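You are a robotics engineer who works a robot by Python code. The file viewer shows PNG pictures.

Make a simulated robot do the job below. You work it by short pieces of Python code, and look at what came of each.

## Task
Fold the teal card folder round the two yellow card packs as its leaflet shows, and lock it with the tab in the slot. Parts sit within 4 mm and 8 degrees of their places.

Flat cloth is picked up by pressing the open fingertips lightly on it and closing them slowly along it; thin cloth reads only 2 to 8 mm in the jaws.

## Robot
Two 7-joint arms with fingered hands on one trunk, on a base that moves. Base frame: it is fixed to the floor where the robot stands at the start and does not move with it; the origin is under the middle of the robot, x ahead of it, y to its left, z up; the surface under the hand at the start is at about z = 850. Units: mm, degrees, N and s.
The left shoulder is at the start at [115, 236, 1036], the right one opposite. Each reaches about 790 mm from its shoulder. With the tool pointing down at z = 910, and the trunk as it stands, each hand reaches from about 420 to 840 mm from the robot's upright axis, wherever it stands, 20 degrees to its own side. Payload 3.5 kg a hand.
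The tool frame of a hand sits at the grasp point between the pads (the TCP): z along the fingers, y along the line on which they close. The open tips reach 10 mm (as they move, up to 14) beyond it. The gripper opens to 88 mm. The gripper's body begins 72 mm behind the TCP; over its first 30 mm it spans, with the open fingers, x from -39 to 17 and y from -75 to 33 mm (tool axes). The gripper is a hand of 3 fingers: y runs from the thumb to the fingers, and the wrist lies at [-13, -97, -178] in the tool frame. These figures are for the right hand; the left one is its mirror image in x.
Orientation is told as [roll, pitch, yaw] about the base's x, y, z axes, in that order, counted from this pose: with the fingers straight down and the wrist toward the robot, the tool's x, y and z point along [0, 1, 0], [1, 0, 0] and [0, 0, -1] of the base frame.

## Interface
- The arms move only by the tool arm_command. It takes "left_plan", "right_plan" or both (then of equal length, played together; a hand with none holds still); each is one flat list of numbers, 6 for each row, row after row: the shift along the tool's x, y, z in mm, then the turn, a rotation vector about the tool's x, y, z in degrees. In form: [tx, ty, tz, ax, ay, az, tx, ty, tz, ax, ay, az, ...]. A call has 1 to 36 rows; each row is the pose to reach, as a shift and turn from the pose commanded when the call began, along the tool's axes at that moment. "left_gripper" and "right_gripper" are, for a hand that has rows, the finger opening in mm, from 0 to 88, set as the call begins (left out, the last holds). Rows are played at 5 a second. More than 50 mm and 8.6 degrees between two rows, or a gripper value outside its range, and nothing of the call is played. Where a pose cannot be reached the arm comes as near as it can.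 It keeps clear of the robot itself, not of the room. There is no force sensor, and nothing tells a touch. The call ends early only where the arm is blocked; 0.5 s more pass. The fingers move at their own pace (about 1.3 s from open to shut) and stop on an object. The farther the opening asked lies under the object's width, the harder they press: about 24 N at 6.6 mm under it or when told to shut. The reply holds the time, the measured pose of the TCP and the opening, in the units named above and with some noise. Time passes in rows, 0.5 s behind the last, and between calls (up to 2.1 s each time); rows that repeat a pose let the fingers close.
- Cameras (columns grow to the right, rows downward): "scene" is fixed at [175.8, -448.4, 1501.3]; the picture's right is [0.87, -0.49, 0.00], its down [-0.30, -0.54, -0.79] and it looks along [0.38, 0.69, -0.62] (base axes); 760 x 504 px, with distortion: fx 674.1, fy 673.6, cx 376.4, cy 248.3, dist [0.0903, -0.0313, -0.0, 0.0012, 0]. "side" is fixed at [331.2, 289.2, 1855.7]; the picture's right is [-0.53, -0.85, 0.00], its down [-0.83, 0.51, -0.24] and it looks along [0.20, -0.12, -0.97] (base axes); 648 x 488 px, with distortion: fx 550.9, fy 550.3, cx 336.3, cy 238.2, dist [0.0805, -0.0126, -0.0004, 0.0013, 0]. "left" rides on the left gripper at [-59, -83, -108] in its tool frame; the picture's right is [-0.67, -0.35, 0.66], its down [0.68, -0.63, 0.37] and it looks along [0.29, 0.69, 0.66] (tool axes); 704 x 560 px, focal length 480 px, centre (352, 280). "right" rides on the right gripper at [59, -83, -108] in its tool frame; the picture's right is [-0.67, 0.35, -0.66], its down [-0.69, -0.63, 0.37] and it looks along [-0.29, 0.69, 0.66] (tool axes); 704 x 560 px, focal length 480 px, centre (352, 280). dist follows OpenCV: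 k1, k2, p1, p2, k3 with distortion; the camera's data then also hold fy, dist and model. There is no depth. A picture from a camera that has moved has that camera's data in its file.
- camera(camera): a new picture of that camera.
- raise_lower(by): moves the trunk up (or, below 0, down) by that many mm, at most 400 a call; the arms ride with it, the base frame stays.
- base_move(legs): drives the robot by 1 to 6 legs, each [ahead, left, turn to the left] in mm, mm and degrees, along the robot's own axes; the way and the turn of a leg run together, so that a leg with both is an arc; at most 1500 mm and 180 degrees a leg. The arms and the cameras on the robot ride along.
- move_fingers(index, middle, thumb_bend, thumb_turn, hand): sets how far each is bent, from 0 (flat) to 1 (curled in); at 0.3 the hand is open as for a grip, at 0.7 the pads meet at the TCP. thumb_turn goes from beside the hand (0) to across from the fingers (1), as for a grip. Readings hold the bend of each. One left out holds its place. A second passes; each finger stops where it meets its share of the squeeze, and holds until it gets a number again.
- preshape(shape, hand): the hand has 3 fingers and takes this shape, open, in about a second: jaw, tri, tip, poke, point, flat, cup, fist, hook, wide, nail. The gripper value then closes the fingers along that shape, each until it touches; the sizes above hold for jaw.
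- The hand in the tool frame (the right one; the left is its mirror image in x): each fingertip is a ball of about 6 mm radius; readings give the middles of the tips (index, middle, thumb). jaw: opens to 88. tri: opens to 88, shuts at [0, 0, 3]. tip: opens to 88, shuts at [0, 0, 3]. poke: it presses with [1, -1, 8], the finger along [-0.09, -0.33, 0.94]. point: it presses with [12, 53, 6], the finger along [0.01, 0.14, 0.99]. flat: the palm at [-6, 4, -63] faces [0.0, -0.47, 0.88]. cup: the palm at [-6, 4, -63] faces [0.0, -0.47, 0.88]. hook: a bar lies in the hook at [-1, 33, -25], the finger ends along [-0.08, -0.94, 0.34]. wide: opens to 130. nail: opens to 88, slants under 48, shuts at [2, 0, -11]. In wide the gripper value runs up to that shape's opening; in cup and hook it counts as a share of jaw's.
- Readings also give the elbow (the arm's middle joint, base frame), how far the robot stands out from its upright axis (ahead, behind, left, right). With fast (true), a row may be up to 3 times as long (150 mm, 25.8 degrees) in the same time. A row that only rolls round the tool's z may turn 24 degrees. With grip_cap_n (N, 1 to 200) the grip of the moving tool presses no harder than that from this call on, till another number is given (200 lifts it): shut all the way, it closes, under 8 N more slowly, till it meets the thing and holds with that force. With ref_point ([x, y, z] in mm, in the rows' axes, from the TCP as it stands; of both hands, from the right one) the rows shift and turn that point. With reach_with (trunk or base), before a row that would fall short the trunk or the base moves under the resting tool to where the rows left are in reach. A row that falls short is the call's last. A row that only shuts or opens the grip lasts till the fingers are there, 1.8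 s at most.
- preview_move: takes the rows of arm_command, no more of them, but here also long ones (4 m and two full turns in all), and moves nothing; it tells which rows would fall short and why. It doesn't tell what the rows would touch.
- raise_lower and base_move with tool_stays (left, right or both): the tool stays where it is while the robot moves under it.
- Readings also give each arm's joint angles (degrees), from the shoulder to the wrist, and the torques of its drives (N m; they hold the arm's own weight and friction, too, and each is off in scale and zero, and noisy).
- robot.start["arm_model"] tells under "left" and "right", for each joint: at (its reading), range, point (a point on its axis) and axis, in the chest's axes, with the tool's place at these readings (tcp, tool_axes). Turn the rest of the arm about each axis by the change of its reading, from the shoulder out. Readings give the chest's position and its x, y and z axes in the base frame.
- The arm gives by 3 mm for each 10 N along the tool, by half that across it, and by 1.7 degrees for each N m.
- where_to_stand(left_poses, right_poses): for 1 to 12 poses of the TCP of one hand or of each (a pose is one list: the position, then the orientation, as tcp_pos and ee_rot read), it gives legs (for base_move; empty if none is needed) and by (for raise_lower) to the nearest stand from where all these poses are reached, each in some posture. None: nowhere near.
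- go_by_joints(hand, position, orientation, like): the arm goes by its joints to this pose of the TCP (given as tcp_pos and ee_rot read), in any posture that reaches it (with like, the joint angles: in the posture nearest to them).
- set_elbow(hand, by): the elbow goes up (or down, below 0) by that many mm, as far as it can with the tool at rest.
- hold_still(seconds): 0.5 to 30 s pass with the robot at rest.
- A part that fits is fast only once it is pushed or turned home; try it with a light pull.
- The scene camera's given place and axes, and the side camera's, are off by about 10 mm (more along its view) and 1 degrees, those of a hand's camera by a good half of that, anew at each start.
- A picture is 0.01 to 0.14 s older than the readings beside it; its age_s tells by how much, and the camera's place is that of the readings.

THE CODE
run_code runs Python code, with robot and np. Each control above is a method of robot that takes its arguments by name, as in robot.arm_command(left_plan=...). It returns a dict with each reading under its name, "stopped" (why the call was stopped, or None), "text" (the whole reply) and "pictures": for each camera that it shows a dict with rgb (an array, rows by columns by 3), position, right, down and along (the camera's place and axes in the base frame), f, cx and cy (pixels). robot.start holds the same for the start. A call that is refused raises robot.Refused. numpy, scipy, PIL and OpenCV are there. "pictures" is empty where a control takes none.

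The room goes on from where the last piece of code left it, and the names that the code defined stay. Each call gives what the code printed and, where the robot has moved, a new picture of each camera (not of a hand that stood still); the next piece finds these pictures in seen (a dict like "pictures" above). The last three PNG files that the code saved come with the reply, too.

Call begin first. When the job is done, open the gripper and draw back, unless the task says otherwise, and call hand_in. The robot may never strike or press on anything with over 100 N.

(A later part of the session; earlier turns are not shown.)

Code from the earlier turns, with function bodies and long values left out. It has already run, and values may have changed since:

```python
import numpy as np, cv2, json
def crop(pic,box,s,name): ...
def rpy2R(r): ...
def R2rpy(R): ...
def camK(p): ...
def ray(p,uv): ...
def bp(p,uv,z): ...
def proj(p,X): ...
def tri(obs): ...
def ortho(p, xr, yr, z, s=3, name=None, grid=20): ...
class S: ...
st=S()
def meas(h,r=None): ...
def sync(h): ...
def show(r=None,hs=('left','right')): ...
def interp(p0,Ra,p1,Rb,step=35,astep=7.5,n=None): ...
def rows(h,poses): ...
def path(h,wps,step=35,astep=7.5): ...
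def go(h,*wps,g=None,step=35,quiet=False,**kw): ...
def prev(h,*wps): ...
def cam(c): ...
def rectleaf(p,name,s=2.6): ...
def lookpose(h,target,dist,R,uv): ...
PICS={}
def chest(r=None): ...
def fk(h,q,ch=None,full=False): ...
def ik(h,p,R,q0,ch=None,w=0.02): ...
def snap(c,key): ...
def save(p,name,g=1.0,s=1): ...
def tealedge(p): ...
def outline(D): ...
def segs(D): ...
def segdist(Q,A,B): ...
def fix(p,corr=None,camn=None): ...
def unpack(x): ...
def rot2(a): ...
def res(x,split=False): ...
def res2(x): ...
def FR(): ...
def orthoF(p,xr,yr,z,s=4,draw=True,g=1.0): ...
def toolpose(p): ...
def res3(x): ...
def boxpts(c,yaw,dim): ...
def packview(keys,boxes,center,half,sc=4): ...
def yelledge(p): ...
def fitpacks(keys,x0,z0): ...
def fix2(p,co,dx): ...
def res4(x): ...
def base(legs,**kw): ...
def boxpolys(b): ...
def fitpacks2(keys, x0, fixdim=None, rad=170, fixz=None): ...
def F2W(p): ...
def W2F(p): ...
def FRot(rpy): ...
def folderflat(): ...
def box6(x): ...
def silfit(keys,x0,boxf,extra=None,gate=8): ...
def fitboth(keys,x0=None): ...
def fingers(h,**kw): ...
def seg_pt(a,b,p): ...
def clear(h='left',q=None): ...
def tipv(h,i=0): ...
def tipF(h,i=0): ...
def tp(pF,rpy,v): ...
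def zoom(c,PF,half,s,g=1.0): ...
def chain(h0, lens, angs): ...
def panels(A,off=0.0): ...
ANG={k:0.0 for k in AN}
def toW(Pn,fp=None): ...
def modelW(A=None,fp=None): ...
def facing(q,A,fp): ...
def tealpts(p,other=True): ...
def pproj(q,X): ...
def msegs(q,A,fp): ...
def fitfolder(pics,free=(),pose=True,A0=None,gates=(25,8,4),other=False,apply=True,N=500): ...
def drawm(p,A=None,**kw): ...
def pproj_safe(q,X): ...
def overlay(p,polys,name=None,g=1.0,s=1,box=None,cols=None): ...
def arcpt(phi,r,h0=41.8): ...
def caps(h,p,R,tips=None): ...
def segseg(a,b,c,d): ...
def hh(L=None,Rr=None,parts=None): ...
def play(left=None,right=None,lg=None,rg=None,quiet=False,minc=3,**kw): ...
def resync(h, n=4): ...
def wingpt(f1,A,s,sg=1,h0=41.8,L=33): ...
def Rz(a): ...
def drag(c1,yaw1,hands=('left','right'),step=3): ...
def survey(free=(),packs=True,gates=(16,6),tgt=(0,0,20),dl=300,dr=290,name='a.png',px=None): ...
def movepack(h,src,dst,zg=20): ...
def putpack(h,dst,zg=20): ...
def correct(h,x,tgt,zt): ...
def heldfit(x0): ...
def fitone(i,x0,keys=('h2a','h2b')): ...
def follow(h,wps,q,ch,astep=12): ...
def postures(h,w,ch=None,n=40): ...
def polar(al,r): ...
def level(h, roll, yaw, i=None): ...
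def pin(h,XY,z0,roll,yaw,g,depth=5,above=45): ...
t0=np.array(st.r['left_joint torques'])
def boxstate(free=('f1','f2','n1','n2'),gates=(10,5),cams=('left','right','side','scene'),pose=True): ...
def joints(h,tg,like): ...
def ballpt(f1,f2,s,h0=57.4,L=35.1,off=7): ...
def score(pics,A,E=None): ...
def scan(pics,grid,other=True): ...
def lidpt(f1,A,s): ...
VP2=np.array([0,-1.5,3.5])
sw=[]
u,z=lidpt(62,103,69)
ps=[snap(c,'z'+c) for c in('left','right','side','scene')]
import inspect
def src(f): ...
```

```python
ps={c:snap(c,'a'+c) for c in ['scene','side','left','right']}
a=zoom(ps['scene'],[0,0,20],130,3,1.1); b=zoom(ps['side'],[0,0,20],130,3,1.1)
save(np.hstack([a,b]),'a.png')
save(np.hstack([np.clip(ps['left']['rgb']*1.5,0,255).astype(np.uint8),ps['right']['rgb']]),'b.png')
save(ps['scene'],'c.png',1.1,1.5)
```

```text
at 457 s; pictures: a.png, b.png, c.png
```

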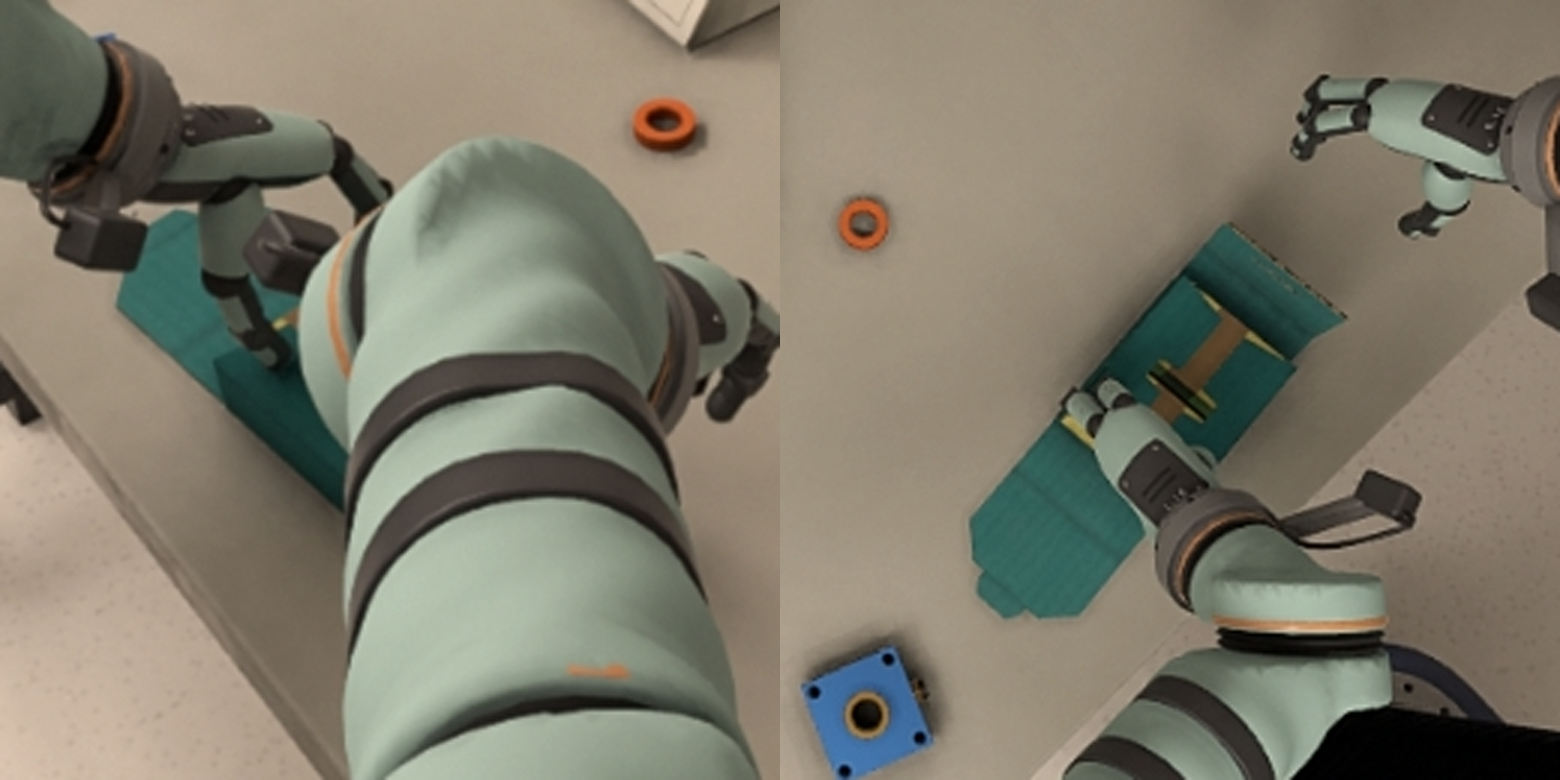

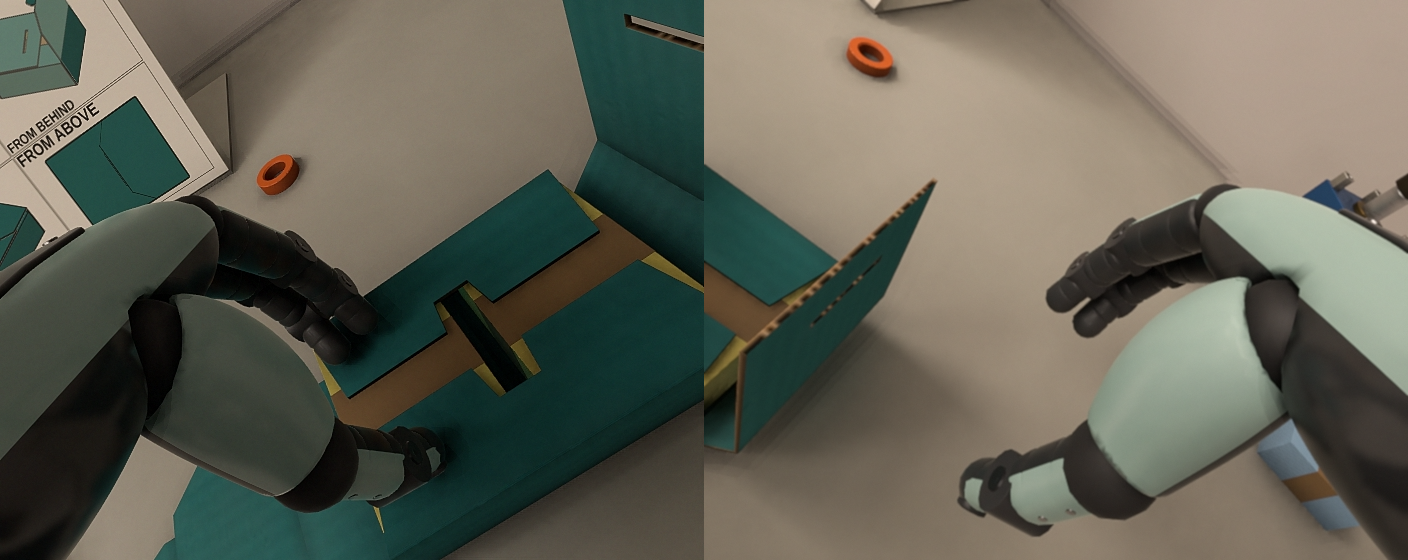

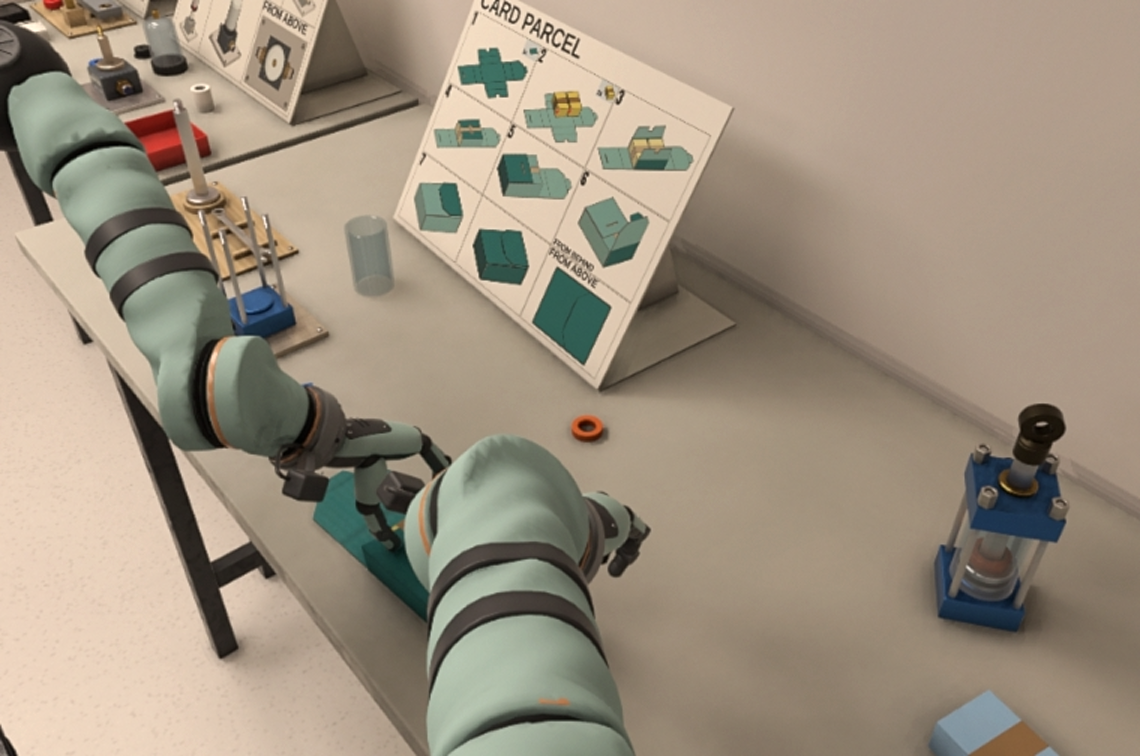

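```python
def lidpose(f1,f2,s,rpy,press=0,h='right'):
    R=FRot(rpy) if np.ndim(rpy)==1 else rpy
    A=np.radians(f1+f2)
    n=np.array([0,-np.sin(A),-np.cos(A)]);d=np.array([0,-np.cos(A),np.sin(A)])
    T=[FR().T@R@np.array(t) for t in st.r[h+'_fingertips']]
    u,z=ballpt(f1,f2,s,off=7-press);b=np.array([0,-u,z])
    dn=min(t@n for t in T); ds=np.mean([T[0]@d,T[1]@d,T[2]@d,T[2]@d])
    dx=np.mean([T[0][0],T[1][0],T[2][0],T[2][0]])
    return (F2W(b-dn*n-ds*d-np.array([dx,0,0])),R)
Rf,low=level('right',35,0);print(low)
Rf2,low2=level('right',28,12)
W=[lidpose(54,39,30,[25,0,0],-12),lidpose(54,39,30,[25,0,0],0),lidpose(65,40,30,[26,0,0]),lidpose(78,45,31,[28,0,0]),lidpose(90,55,32,[32,0,0]),lidpose(90,70,32,Rf),lidpose(90,90,32,Rf)]
q=np.array(st.r['right_joint angles'])
for w in W:
    q,e=ik('right',*w,q)
    print(W2F(w[0]).round(1),hh(None,w),np.round(q),e,[W2F(w[0]+w[1]@tipv('right',i)).round(0).tolist() for i in range(3)])
prev('right',*W);
print([tipF('left',i).round(1) for i in range(3)])
```

```text
-4.320079029456597
[   0.2 -101.5   61.5] (61, 'cam', 'cam') [  90.   74.  -94.  116. -133.   36. -103.] 0.007824807577944851 [[35.0, -95.0, 59.0], [35.0, -108.0, 55.0], [-35.0, -101.0, 60.0]]
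[  0.3 -89.5  60.9] (50, 'cam', 'cam') [  90.   72.  -94.  116. -136.   37. -101.] 0.001991166269911646 [[35.0, -83.0, 59.0], [35.0, -96.0, 55.0], [-35.0, -89.0, 59.0]]
[  0.3 -76.7  65.9] (42, 'cam', 'cam') [  91.   71.  -93.  116. -137.   38.  -99.] 0.001033022946243881 [[35.0, -71.0, 64.0], [35.0, -83.0, 60.0], [-35.0, -76.0, 64.0]]
[  0.3 -57.6  68.4] (30, 'cam', 'cam') [  90.   69.  -91.  116. -138.   39.  -96.] 0.0019628115691473287 [[35.0, -51.0, 67.0], [35.0, -64.0, 62.0], [-35.0, -57.0, 67.0]]
[  0.3 -36.9  62.8] (17, 'cam', 'cam') [  86.   67.  -88.  116. -142.   38.  -92.] 0.0030885128674776547 [[35.0, -31.0, 61.0], [35.0, -43.0, 56.0], [-35.0, -36.0, 61.0]]
[ -0.  -31.1  56.5] (7, 'cam', 'cam') [  78.   66.  -82.  118. -158.   41.  -82.] 0.009942487399098735 [[35.0, -27.0, 58.0], [35.0, -39.0, 52.0], [-35.0, -28.0, 52.0]]
[ -0.  -26.   45.5] (-1, 'cam', 'cam') [  76.   64.  -82.  118. -161.   42.  -81.] 0.0012465283293461543 [[35.0, -22.0, 47.0], [35.0, -34.0, 41.0], [-35.0, -23.0, 41.0]]
every row is in reach
right fingertips at the last pose, as now bent (base frame): [[389.0, 58.0, 899.0], [392.0, 47.0, 892.0], [321.0, 37.0, 892.0]]
[array([22.9, 31.5, 42.8]), array([20.1, 44.8, 39.4]), array([-28.8,  33.5,  40.6])]
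at 457 s; pictures: scene, side
```

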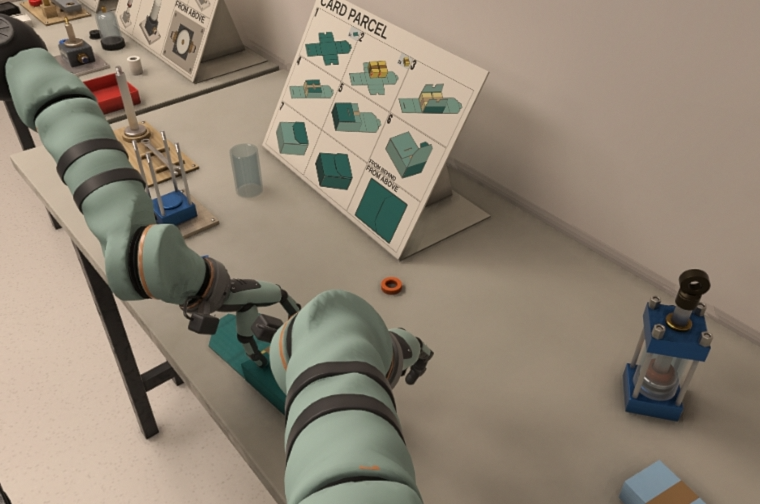

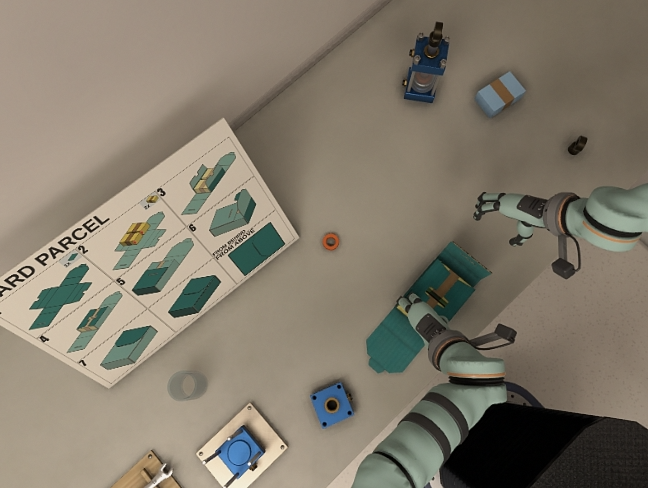

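```python
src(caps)
for ro,ya in [(35,0),(35,6),(38,0),(32,10),(35,10),(38,6),(40,0)]:
    Rf,low=level('right',ro,ya)
    w=lidpose(90,90,32,Rf,4)
    q,e=ik('right',*w,np.array([76,64,-82,118,-161,42,-81.]))
    cl=W2F(st.cmd['left'][0]+st.cmd['left'][1]@np.array([-59,-83,-108]));cr=W2F(w[0]+w[1]@np.array([59,-83,-108]))
    print(ro,ya,hh(None,w),np.round(q),round(e,2),cl.round(),cr.round(),np.linalg.norm(cl-cr).round(),[W2F(w[0]+w[1]@tipv('right',i)).round(0).tolist() for i in range(3)])
print([j['range'] for j in robot.start['arm_model']['right']['joints']] if 'joints' in robot.start['arm_model']['right'] else robot.start['arm_model']['right'])
```

```text
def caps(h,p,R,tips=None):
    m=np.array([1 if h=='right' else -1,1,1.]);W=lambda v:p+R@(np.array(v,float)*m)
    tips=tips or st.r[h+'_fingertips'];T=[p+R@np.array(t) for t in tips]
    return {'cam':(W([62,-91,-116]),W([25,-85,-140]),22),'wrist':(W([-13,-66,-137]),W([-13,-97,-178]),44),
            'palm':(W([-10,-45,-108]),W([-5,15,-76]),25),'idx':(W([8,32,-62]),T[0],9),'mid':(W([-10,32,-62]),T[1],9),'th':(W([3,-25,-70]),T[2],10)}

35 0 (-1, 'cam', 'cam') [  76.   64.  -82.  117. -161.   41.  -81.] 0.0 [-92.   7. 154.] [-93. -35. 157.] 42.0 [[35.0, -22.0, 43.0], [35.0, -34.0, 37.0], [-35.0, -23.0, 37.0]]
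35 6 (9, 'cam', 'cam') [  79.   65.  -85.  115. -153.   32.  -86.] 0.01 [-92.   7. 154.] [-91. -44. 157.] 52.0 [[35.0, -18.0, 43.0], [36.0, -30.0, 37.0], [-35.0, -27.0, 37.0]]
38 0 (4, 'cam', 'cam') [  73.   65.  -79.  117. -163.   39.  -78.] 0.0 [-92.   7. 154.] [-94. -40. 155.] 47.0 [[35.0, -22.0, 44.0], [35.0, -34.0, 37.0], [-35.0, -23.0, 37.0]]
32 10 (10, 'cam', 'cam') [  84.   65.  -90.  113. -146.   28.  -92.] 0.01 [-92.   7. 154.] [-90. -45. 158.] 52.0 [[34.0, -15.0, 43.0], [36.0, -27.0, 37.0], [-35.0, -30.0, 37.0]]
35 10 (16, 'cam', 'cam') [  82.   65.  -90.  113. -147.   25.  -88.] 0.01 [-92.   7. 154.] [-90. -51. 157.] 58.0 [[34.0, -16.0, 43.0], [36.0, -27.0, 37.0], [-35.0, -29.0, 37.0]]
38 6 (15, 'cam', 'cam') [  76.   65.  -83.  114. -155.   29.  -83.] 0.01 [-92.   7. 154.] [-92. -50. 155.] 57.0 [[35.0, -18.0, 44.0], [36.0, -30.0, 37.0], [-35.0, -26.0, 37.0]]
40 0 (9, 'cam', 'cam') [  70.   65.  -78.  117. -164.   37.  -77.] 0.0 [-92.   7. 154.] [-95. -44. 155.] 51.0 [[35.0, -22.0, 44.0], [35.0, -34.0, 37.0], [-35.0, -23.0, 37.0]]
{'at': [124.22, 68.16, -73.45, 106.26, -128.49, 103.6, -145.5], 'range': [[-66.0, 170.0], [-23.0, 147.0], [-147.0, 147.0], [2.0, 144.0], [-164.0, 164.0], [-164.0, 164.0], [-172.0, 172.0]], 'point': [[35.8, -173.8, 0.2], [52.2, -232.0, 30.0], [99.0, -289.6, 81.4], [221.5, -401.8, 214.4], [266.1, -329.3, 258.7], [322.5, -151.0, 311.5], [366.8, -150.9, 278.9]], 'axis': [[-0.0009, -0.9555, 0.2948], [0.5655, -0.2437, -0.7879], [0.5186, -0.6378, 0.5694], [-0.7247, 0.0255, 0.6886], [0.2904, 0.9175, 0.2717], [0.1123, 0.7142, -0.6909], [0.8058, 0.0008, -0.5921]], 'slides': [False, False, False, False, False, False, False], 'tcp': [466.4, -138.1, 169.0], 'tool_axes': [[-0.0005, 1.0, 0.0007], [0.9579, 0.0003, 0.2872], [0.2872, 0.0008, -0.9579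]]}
at 457 s; pictures: none, as the robot has not moved
```

```python
Rf,low=level('right',35,8)
W=[lidpose(54,39,30,[25,0,0],-14),lidpose(54,39,30,[25,0,0],0),lidpose(65,40,30,[26,0,0]),lidpose(78,45,31,[28,0,1]),lidpose(90,55,32,[32,0,4]),lidpose(90,70,32,Rf),lidpose(90,90,32,Rf)]
go('right',W[0]+(15,),quiet=True);play(right=[st.cmd['right']]*2,quiet=True)
tr0=np.array(st.r['right_joint torques'])
go('right',W[1]+(5,),W[2]+(4,),W[3]+(4,),quiet=True)
print(np.array(st.r['right_joint torques'])-tr0,[tipF('right',i).round(1) for i in range(3)])
ANG.update(s1=78,s2=45)
ps=boxstate(('s1','s2'),pose=False)
print(ANG)
drawm(ps[0],name='a.png');drawm(ps[1],name='b.png')
```

```text
[ 0.6 -0.2  0.6  0.3 -0.  -0.   0. ] [array([ 34.7, -52.5,  66.2]), array([ 35.6, -64. ,  60.3]), array([-35.2, -58. ,  65.1])]
folder [349.4  69.2 852.2] 16.1 {'s1': 73.1, 's2': 53.0} n [500, 500, 404, 224] med 0.56
{'f1': np.float64(93.78565248880203), 'f2': np.float64(88.49065052953402), 'n1': 86, 'n2': 95, 's1': np.float64(73.11673967677957), 's2': np.float64(53.00193456172583), 't1': 0.0, 't2': 0.0, 't3': 0.0}
at 462 s; pictures: scene, right, side, a.png, b.png
```

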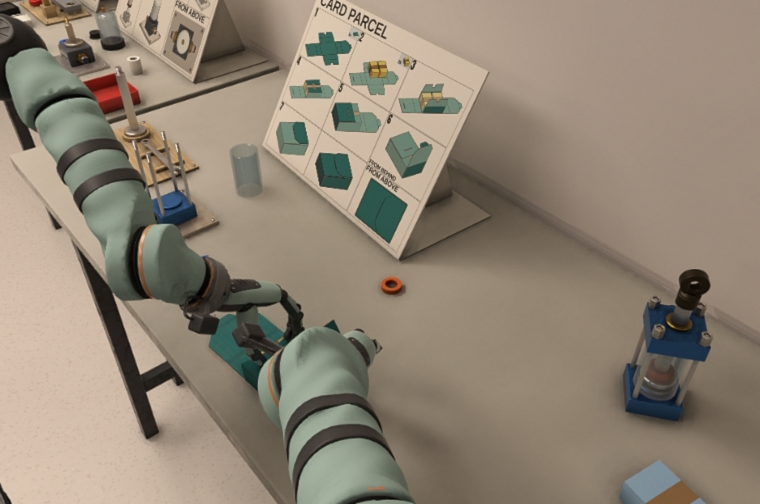

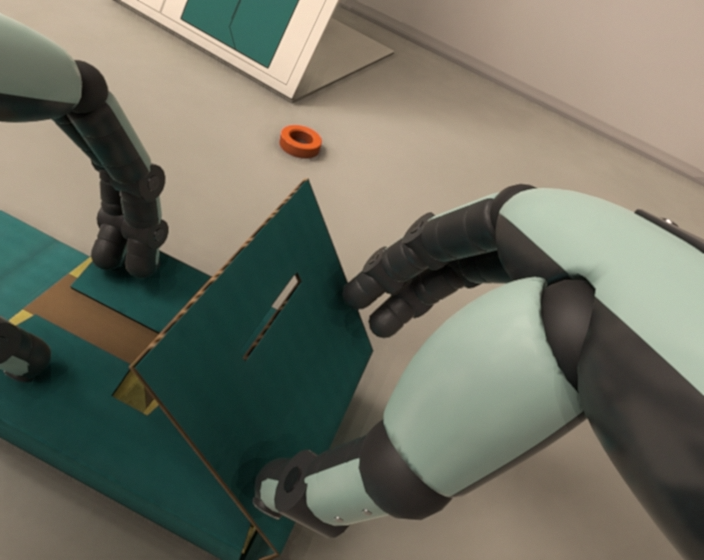

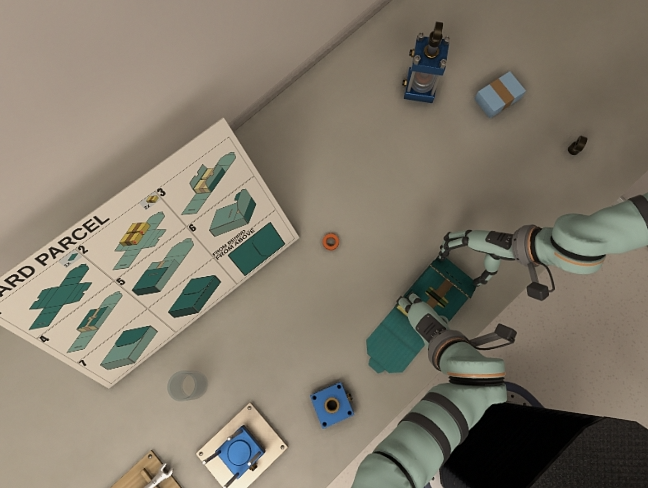

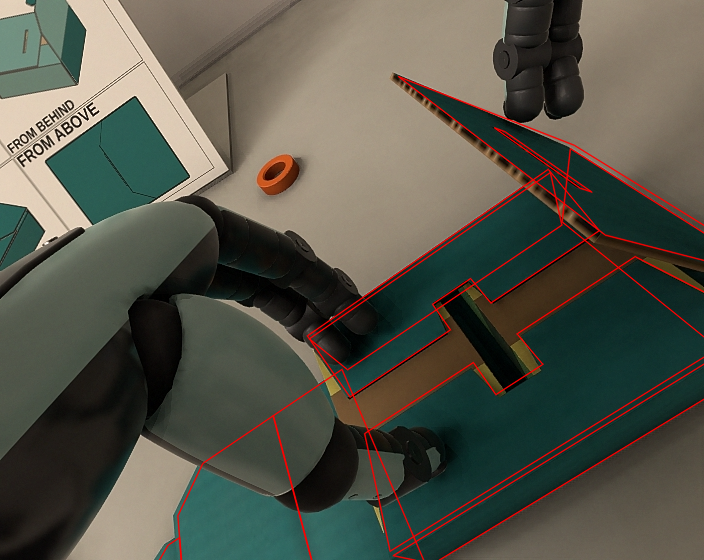

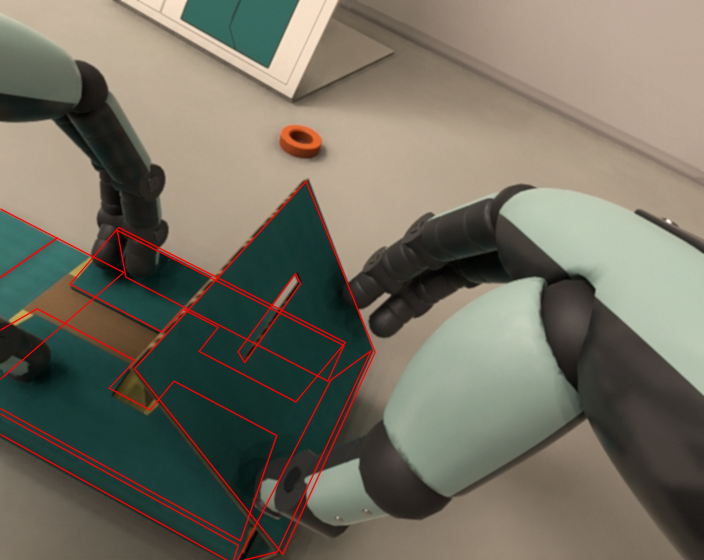

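```python
print([W2F(lidpose(73.1,53,s,[28,0,1])[0]).round(1) for s in (30,33,36)],W2F(meas('right')[0]))
go('right',lidpose(84,54,35,[31,0,3])+(4,),lidpose(91,58,35,[33,0,5])+(4,),lidpose(92,70,35,Rf)+(4,),quiet=True)
print(np.array(st.r['right_joint torques'])-tr0,[tipF('right',i).round(1) for i in range(3)])
ANG.update(s1=88,s2=72)
ps=boxstate(('s1','s2'),pose=False)
drawm(ps[0],name='a.png');drawm(ps[1],name='b.png')
```

```text
[array([  0.4, -58.3,  65.5]), array([  0.4, -56.5,  67.9]), array([  0.4, -54.7,  70.3])] [  0.4 -58.1  66.7]
[-0.3 -1.1 -0.7  0.5  0.2  0.   0.1] [array([ 34.2, -15.7,  57.1]), array([ 35.4, -27.6,  50.7]), array([-35.8, -26.7,  50.8])]
folder [349.4  69.2 852.2] 16.1 {'s1': 91.9, 's2': 74.2} n [500, 500, 296, 254] med 1.18
at 465 s; pictures: scene, right, side, a.png, b.png
```

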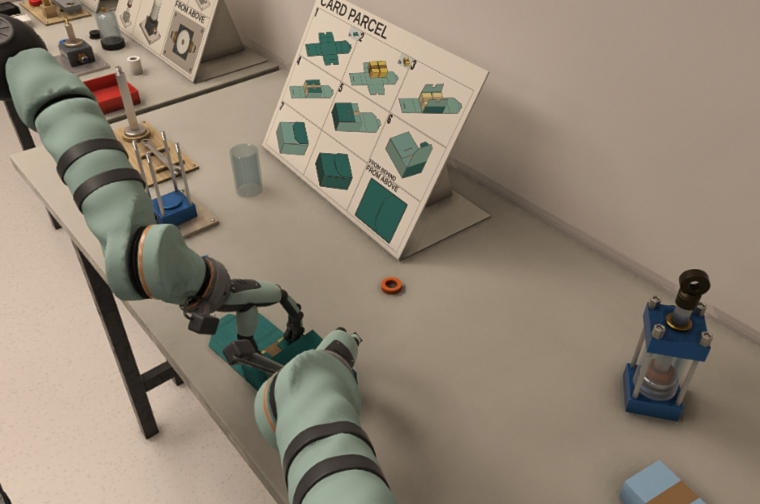

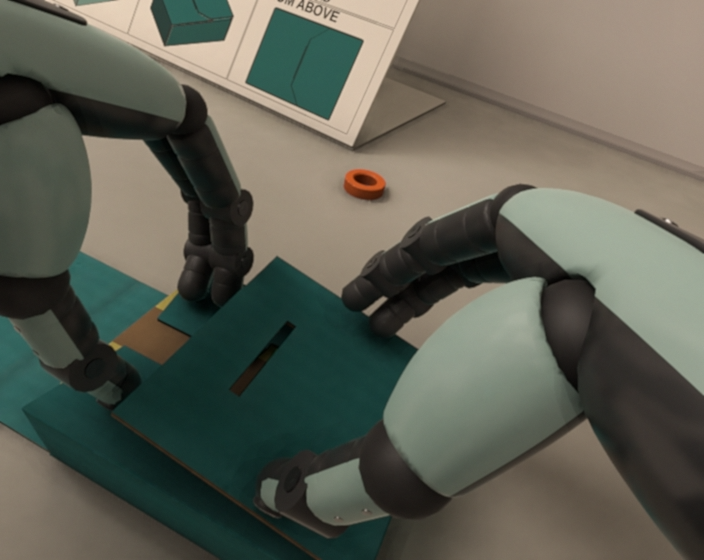

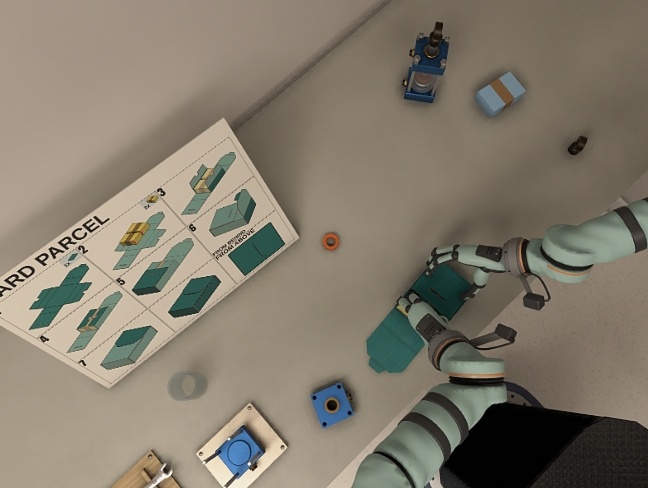

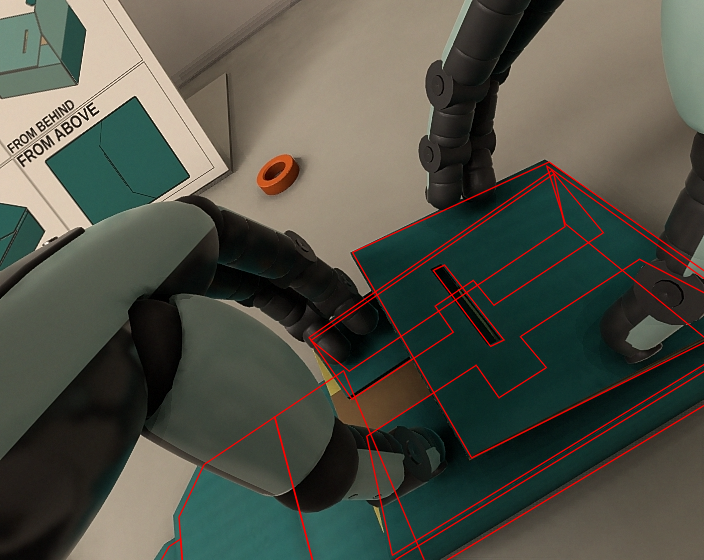

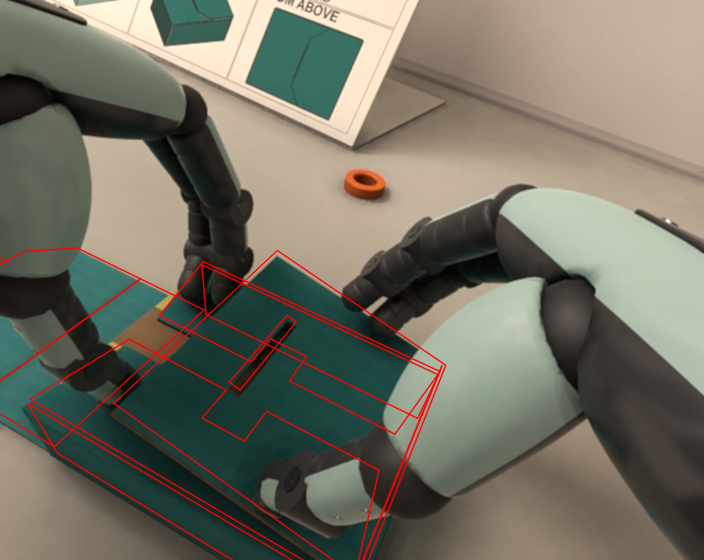

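```python
Rf,low=level('right',35,8)
go('right',lidpose(91,80,35,Rf)+(3,),lidpose(90,90,35,Rf,0)+(3,),quiet=True)
print(np.array(st.r['right_joint torques'])-tr0,[tipF('right',i).round(1) for i in range(3)])
tr1=np.array(st.r['right_joint torques'])
go('right',lidpose(90,90,35,Rf,3)+(1.5,),quiet=True)
print(np.array(st.r['right_joint torques'])-tr1,[tipF('right',i).round(1) for i in range(3)])
ANG.update(s1=90,s2=90)
ps=boxstate(('s1','s2'),pose=False)
drawm(ps[0],name='a.png');drawm(ps[1],name='b.png')
```

```text
[-3.2 -2.1 -3.8  0.9  0.3  0.6 -0.1] [array([ 29.6, -14.3,  49.7]), array([ 35.5, -26.1,  43.3]), array([-35.8, -23.1,  43.6])]
[-1.4  2.1 -2.9 -0.4  0.3  0.5 -0.2] [array([ 31.2, -14.4,  48.2]), array([ 33.4, -25.9,  43.4]), array([-29. , -21.4,  44. ])]
folder [349.4  69.2 852.2] 16.1 {'s1': 89.3, 's2': 91.9} n [500, 500, 293, 259] med 0.93
at 467 s; pictures: scene, right, side, a.png, b.png
```

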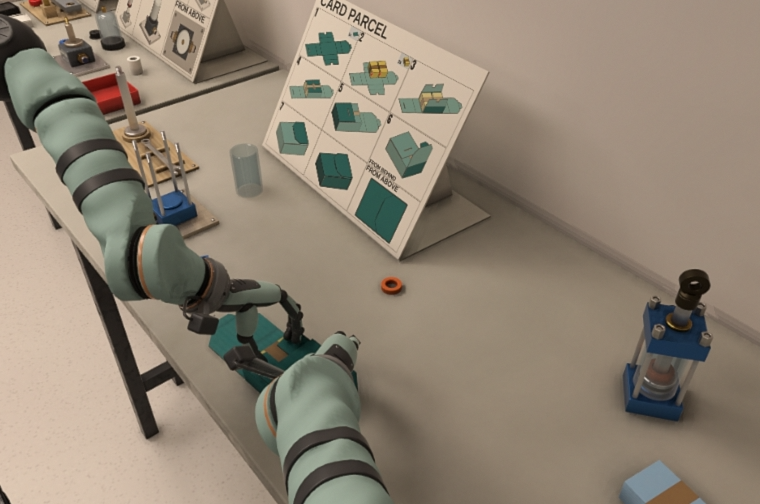

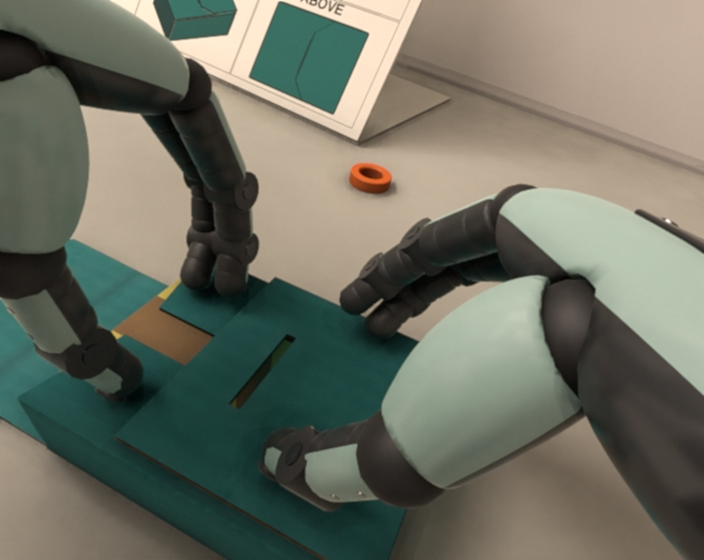

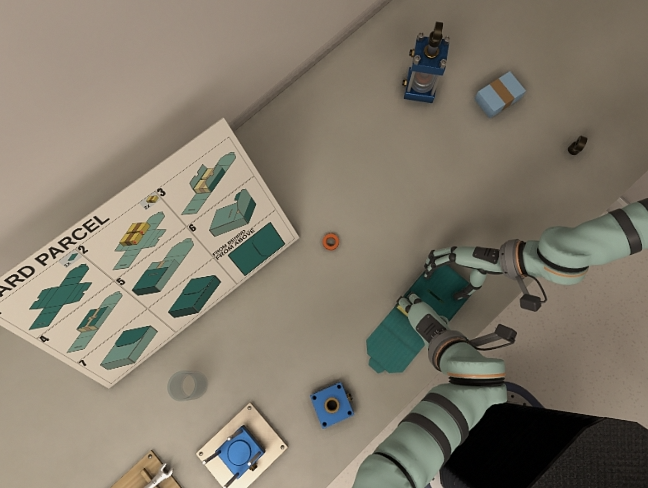

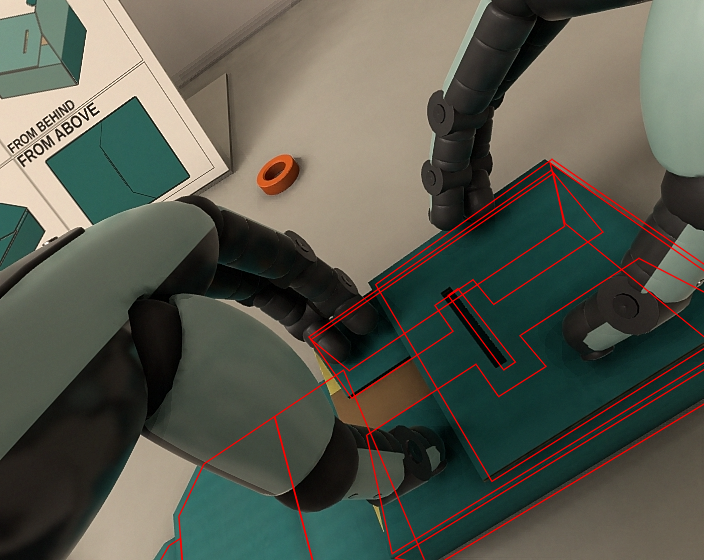

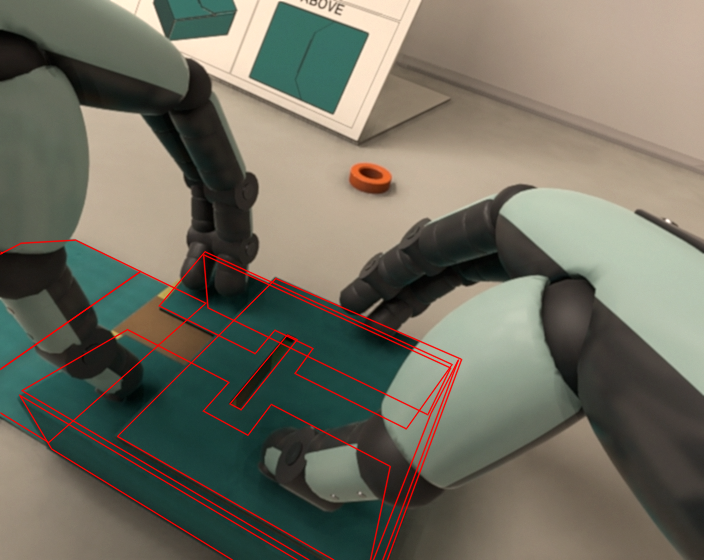

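```python
p,R=st.cmd['left']
go('left',(p+FR()@np.array([0,2,8]),R,3),(p+FR()@np.array([0,20,45]),R,12),quiet=True)
print(np.array(st.r['right_joint torques'])-tr1,[tipF('right',i).round(1) for i in range(3)])
ps=boxstate(('s1','s2','f1','f2','n1','n2'),pose=True)
drawm(ps[0],name='a.png');drawm(ps[1],name='b.png')
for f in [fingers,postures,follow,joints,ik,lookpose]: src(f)
```

```text
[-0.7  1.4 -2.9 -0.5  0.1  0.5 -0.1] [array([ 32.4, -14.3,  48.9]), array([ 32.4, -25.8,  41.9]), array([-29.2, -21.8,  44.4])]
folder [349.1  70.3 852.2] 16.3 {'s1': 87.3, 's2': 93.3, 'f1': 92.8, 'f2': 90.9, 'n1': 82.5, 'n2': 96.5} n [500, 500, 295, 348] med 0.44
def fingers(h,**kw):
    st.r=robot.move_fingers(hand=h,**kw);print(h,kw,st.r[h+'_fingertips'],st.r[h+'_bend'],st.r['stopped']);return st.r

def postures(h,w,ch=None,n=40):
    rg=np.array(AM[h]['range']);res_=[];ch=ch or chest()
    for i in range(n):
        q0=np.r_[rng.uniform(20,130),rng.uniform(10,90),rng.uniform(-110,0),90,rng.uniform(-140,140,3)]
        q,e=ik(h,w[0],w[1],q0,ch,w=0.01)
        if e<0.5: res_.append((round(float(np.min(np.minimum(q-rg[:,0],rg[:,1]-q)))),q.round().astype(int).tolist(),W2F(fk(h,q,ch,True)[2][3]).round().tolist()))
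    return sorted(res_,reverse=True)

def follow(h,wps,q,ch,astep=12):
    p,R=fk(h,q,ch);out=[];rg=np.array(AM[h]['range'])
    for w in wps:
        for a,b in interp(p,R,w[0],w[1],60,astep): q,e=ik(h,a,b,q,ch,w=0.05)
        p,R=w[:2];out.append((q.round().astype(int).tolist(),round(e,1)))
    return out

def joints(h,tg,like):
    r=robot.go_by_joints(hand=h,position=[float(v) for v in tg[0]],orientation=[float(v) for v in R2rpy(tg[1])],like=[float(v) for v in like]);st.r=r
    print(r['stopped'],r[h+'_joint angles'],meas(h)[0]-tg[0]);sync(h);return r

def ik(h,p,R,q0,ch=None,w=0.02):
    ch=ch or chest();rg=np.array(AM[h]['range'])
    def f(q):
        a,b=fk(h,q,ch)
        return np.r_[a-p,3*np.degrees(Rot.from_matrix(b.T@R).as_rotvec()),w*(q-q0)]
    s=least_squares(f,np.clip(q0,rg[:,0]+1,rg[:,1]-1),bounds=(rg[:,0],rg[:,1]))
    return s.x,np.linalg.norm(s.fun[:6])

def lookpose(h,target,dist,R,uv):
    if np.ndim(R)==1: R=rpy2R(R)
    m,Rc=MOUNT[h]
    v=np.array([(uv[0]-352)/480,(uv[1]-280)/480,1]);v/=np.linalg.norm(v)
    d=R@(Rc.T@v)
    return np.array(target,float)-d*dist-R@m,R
at 469 s; pictures: scene, left, side, a.png, b.png
```

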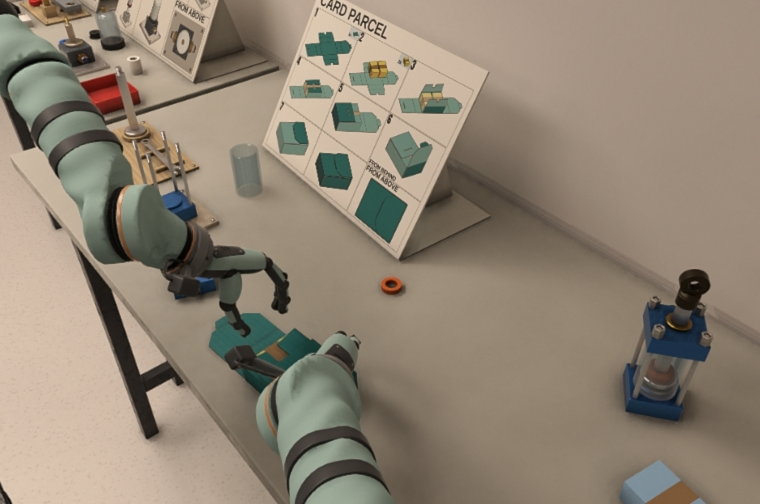

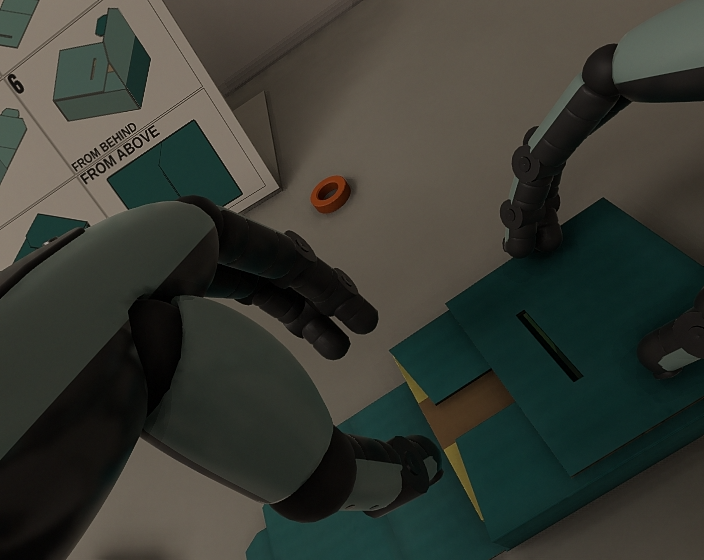

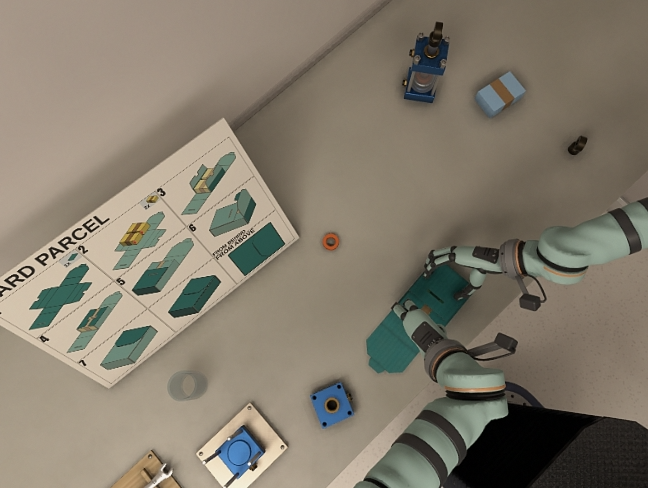

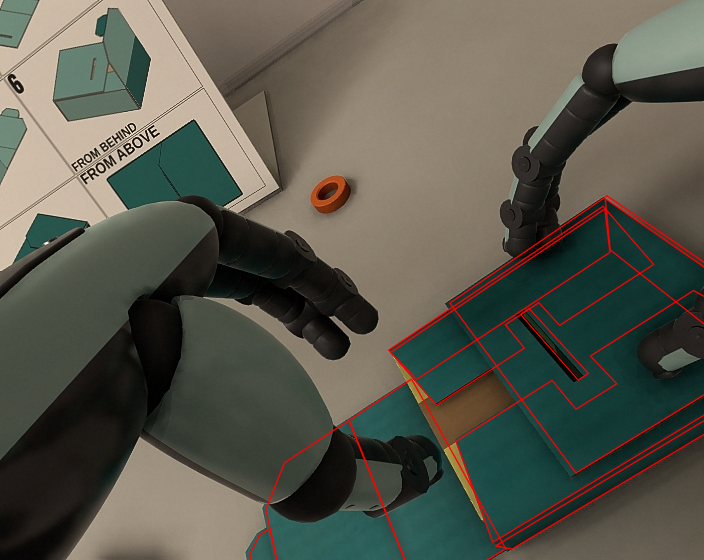

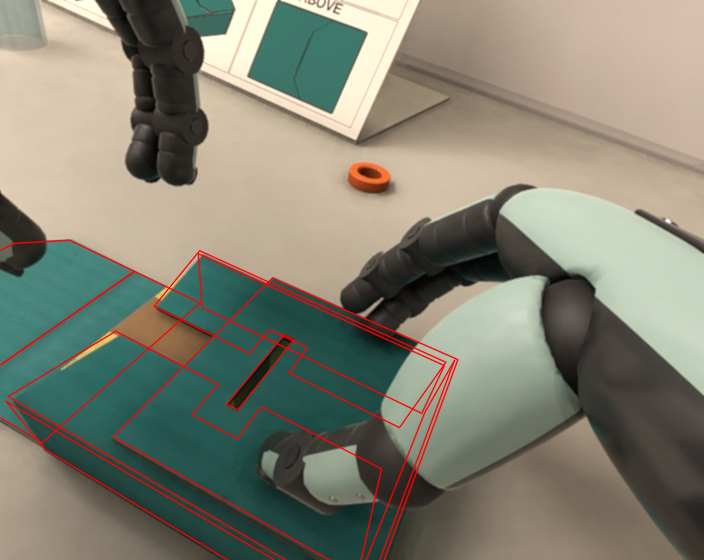

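```python
q=np.array(st.r['left_joint angles']);ch=chest()
W=[(F2W([0,100,100]),FRot([-10,0,-20])),(F2W([0,130,90]),FRot([0,0,-55])),(F2W([0,140,70]),FRot([0,0,-90])),(F2W([0,140,0]),FRot([0,0,-90]))]
for o,w in zip(follow('left',W,q,ch),W): print(o,clear('left',np.array(o[0],float)),hh(w,None))
prev('left',*W)
print(W2F([292,323,852]))
```

```text
([111, 56, -102, 117, 74, -55, 106], np.float64(0.1)) 197 (98, 'idx', 'idx')
([109, 62, -104, 114, 87, -37, 45], np.float64(0.1)) 166 (113, 'idx', 'idx')
([91, 60, -85, 100, 129, -52, -23], np.float64(0.1)) 110 (116, 'mid', 'idx')
([84, 56, -86, 96, 123, -46, -28], np.float64(0.0)) 70 (110, 'mid', 'idx')
every row is in reach
left fingertips at the last pose, as now bent (base frame): [[313.0, 178.0, 849.0], [328.0, 182.0, 849.0], [303.0, 230.0, 850.0]]
[ 16.  258.6  -0.2]
at 469 s; pictures: scene, side
```

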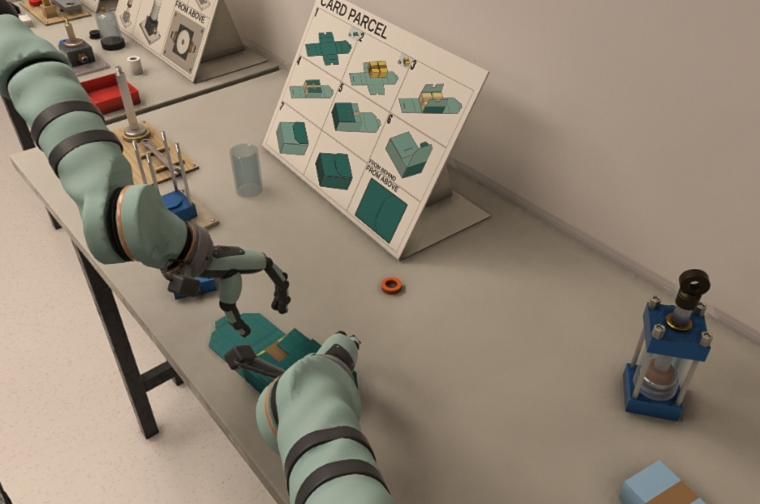

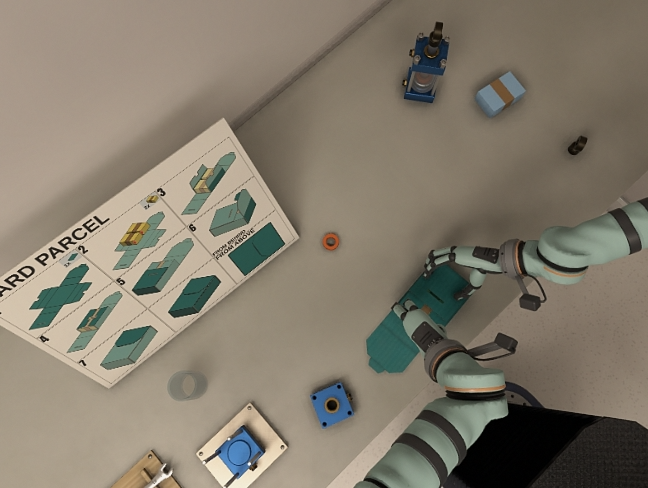

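```python
go('left',W[0],W[1],quiet=True);print(st.r['left_joint angles'],clear('left',np.array(st.r['left_joint angles'])))
go('left',W[2],quiet=True);print(st.r['left_joint angles'],clear('left',np.array(st.r['left_joint angles'])))
st.r=robot.preshape(shape='nail',hand='left');print(st.r['left_fingertips'],st.r['left_bend'])
play(left=[st.cmd['left']]*8,lg=44,quiet=True);print(st.r['left_fingertips'],st.r['left_bend'],st.r['left_finger_gap'])
print([tipF('right',i).round(1) for i in range(3)])
```

```text
[110.6, 61.3, -105.6, 114.4, 85.2, -36.2, 47.8] 172
[94.4, 60.5, -89.5, 100.6, 130.6, -48.3, -25.2] 116
[[-0.6, 48.4, 2.5], [7.5, -2.7, -38.6], [-0.1, -48.7, 2.0]] [0.31, 0.92, 0.33, 0.98]
[[-0.2, 28.2, -11.0], [6.7, -3.4, -38.6], [0.1, -29.2, -12.8]] [0.57, 0.93, 0.38, 1.0] 44.1
[array([ 32.3, -15.4,  48.9]), array([ 32.3, -26.9,  41.9]), array([-30.9, -23. ,  44.4])]
at 477 s; pictures: scene, left, side
```

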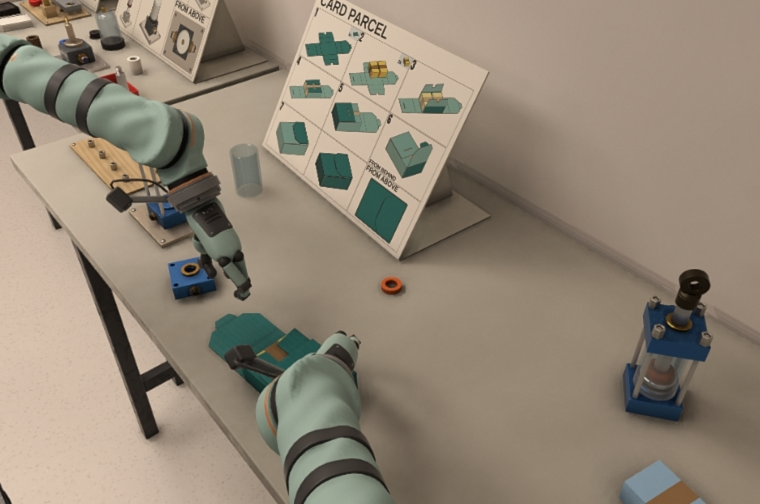

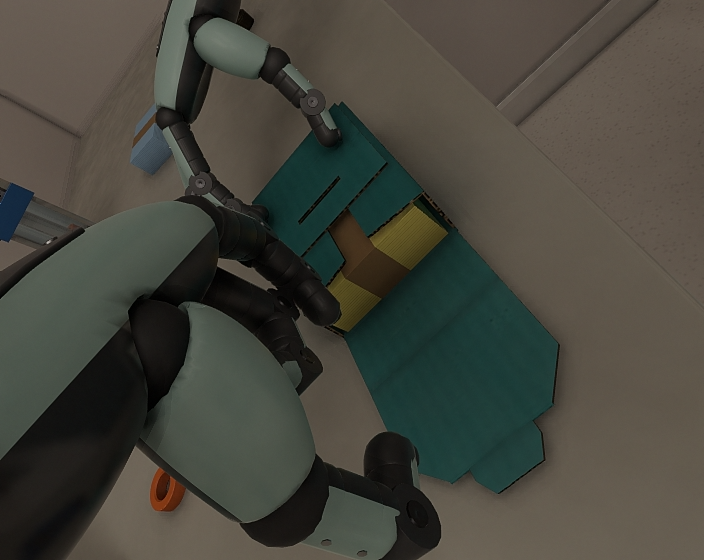

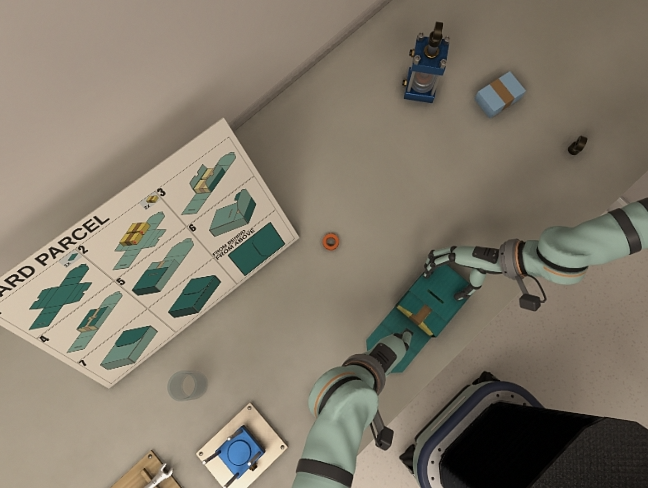

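```python
ps=boxstate(('s1','s2','f1','f2','n1','n2'),pose=True)
drawm(ps[0],name='a.png',g=2)
save(np.hstack([zoom(ps[0],[0,155,0],90,4,2.2),zoom(ps[3],tipF('left',2),45,8,1.2)]),'b.png')
drawm(ps[1],name='c.png')
print([tipF('left',i).round(1) for i in range(3)])
```

```text
folder [348.8  69.1 852.2] 15.7 {'s1': 89.4, 's2': 91.0, 'f1': 92.0, 'f2': 90.6, 'n1': 83.1, 'n2': 97.1} n [500, 500, 419, 360] med 0.46
[array([ -0.5, 112.5,  80.3]), array([  6.1, 144.2, 107.9]), array([ -0.9, 169.9,  82.1])]
at 477 s; pictures: a.png, b.png, c.png
```

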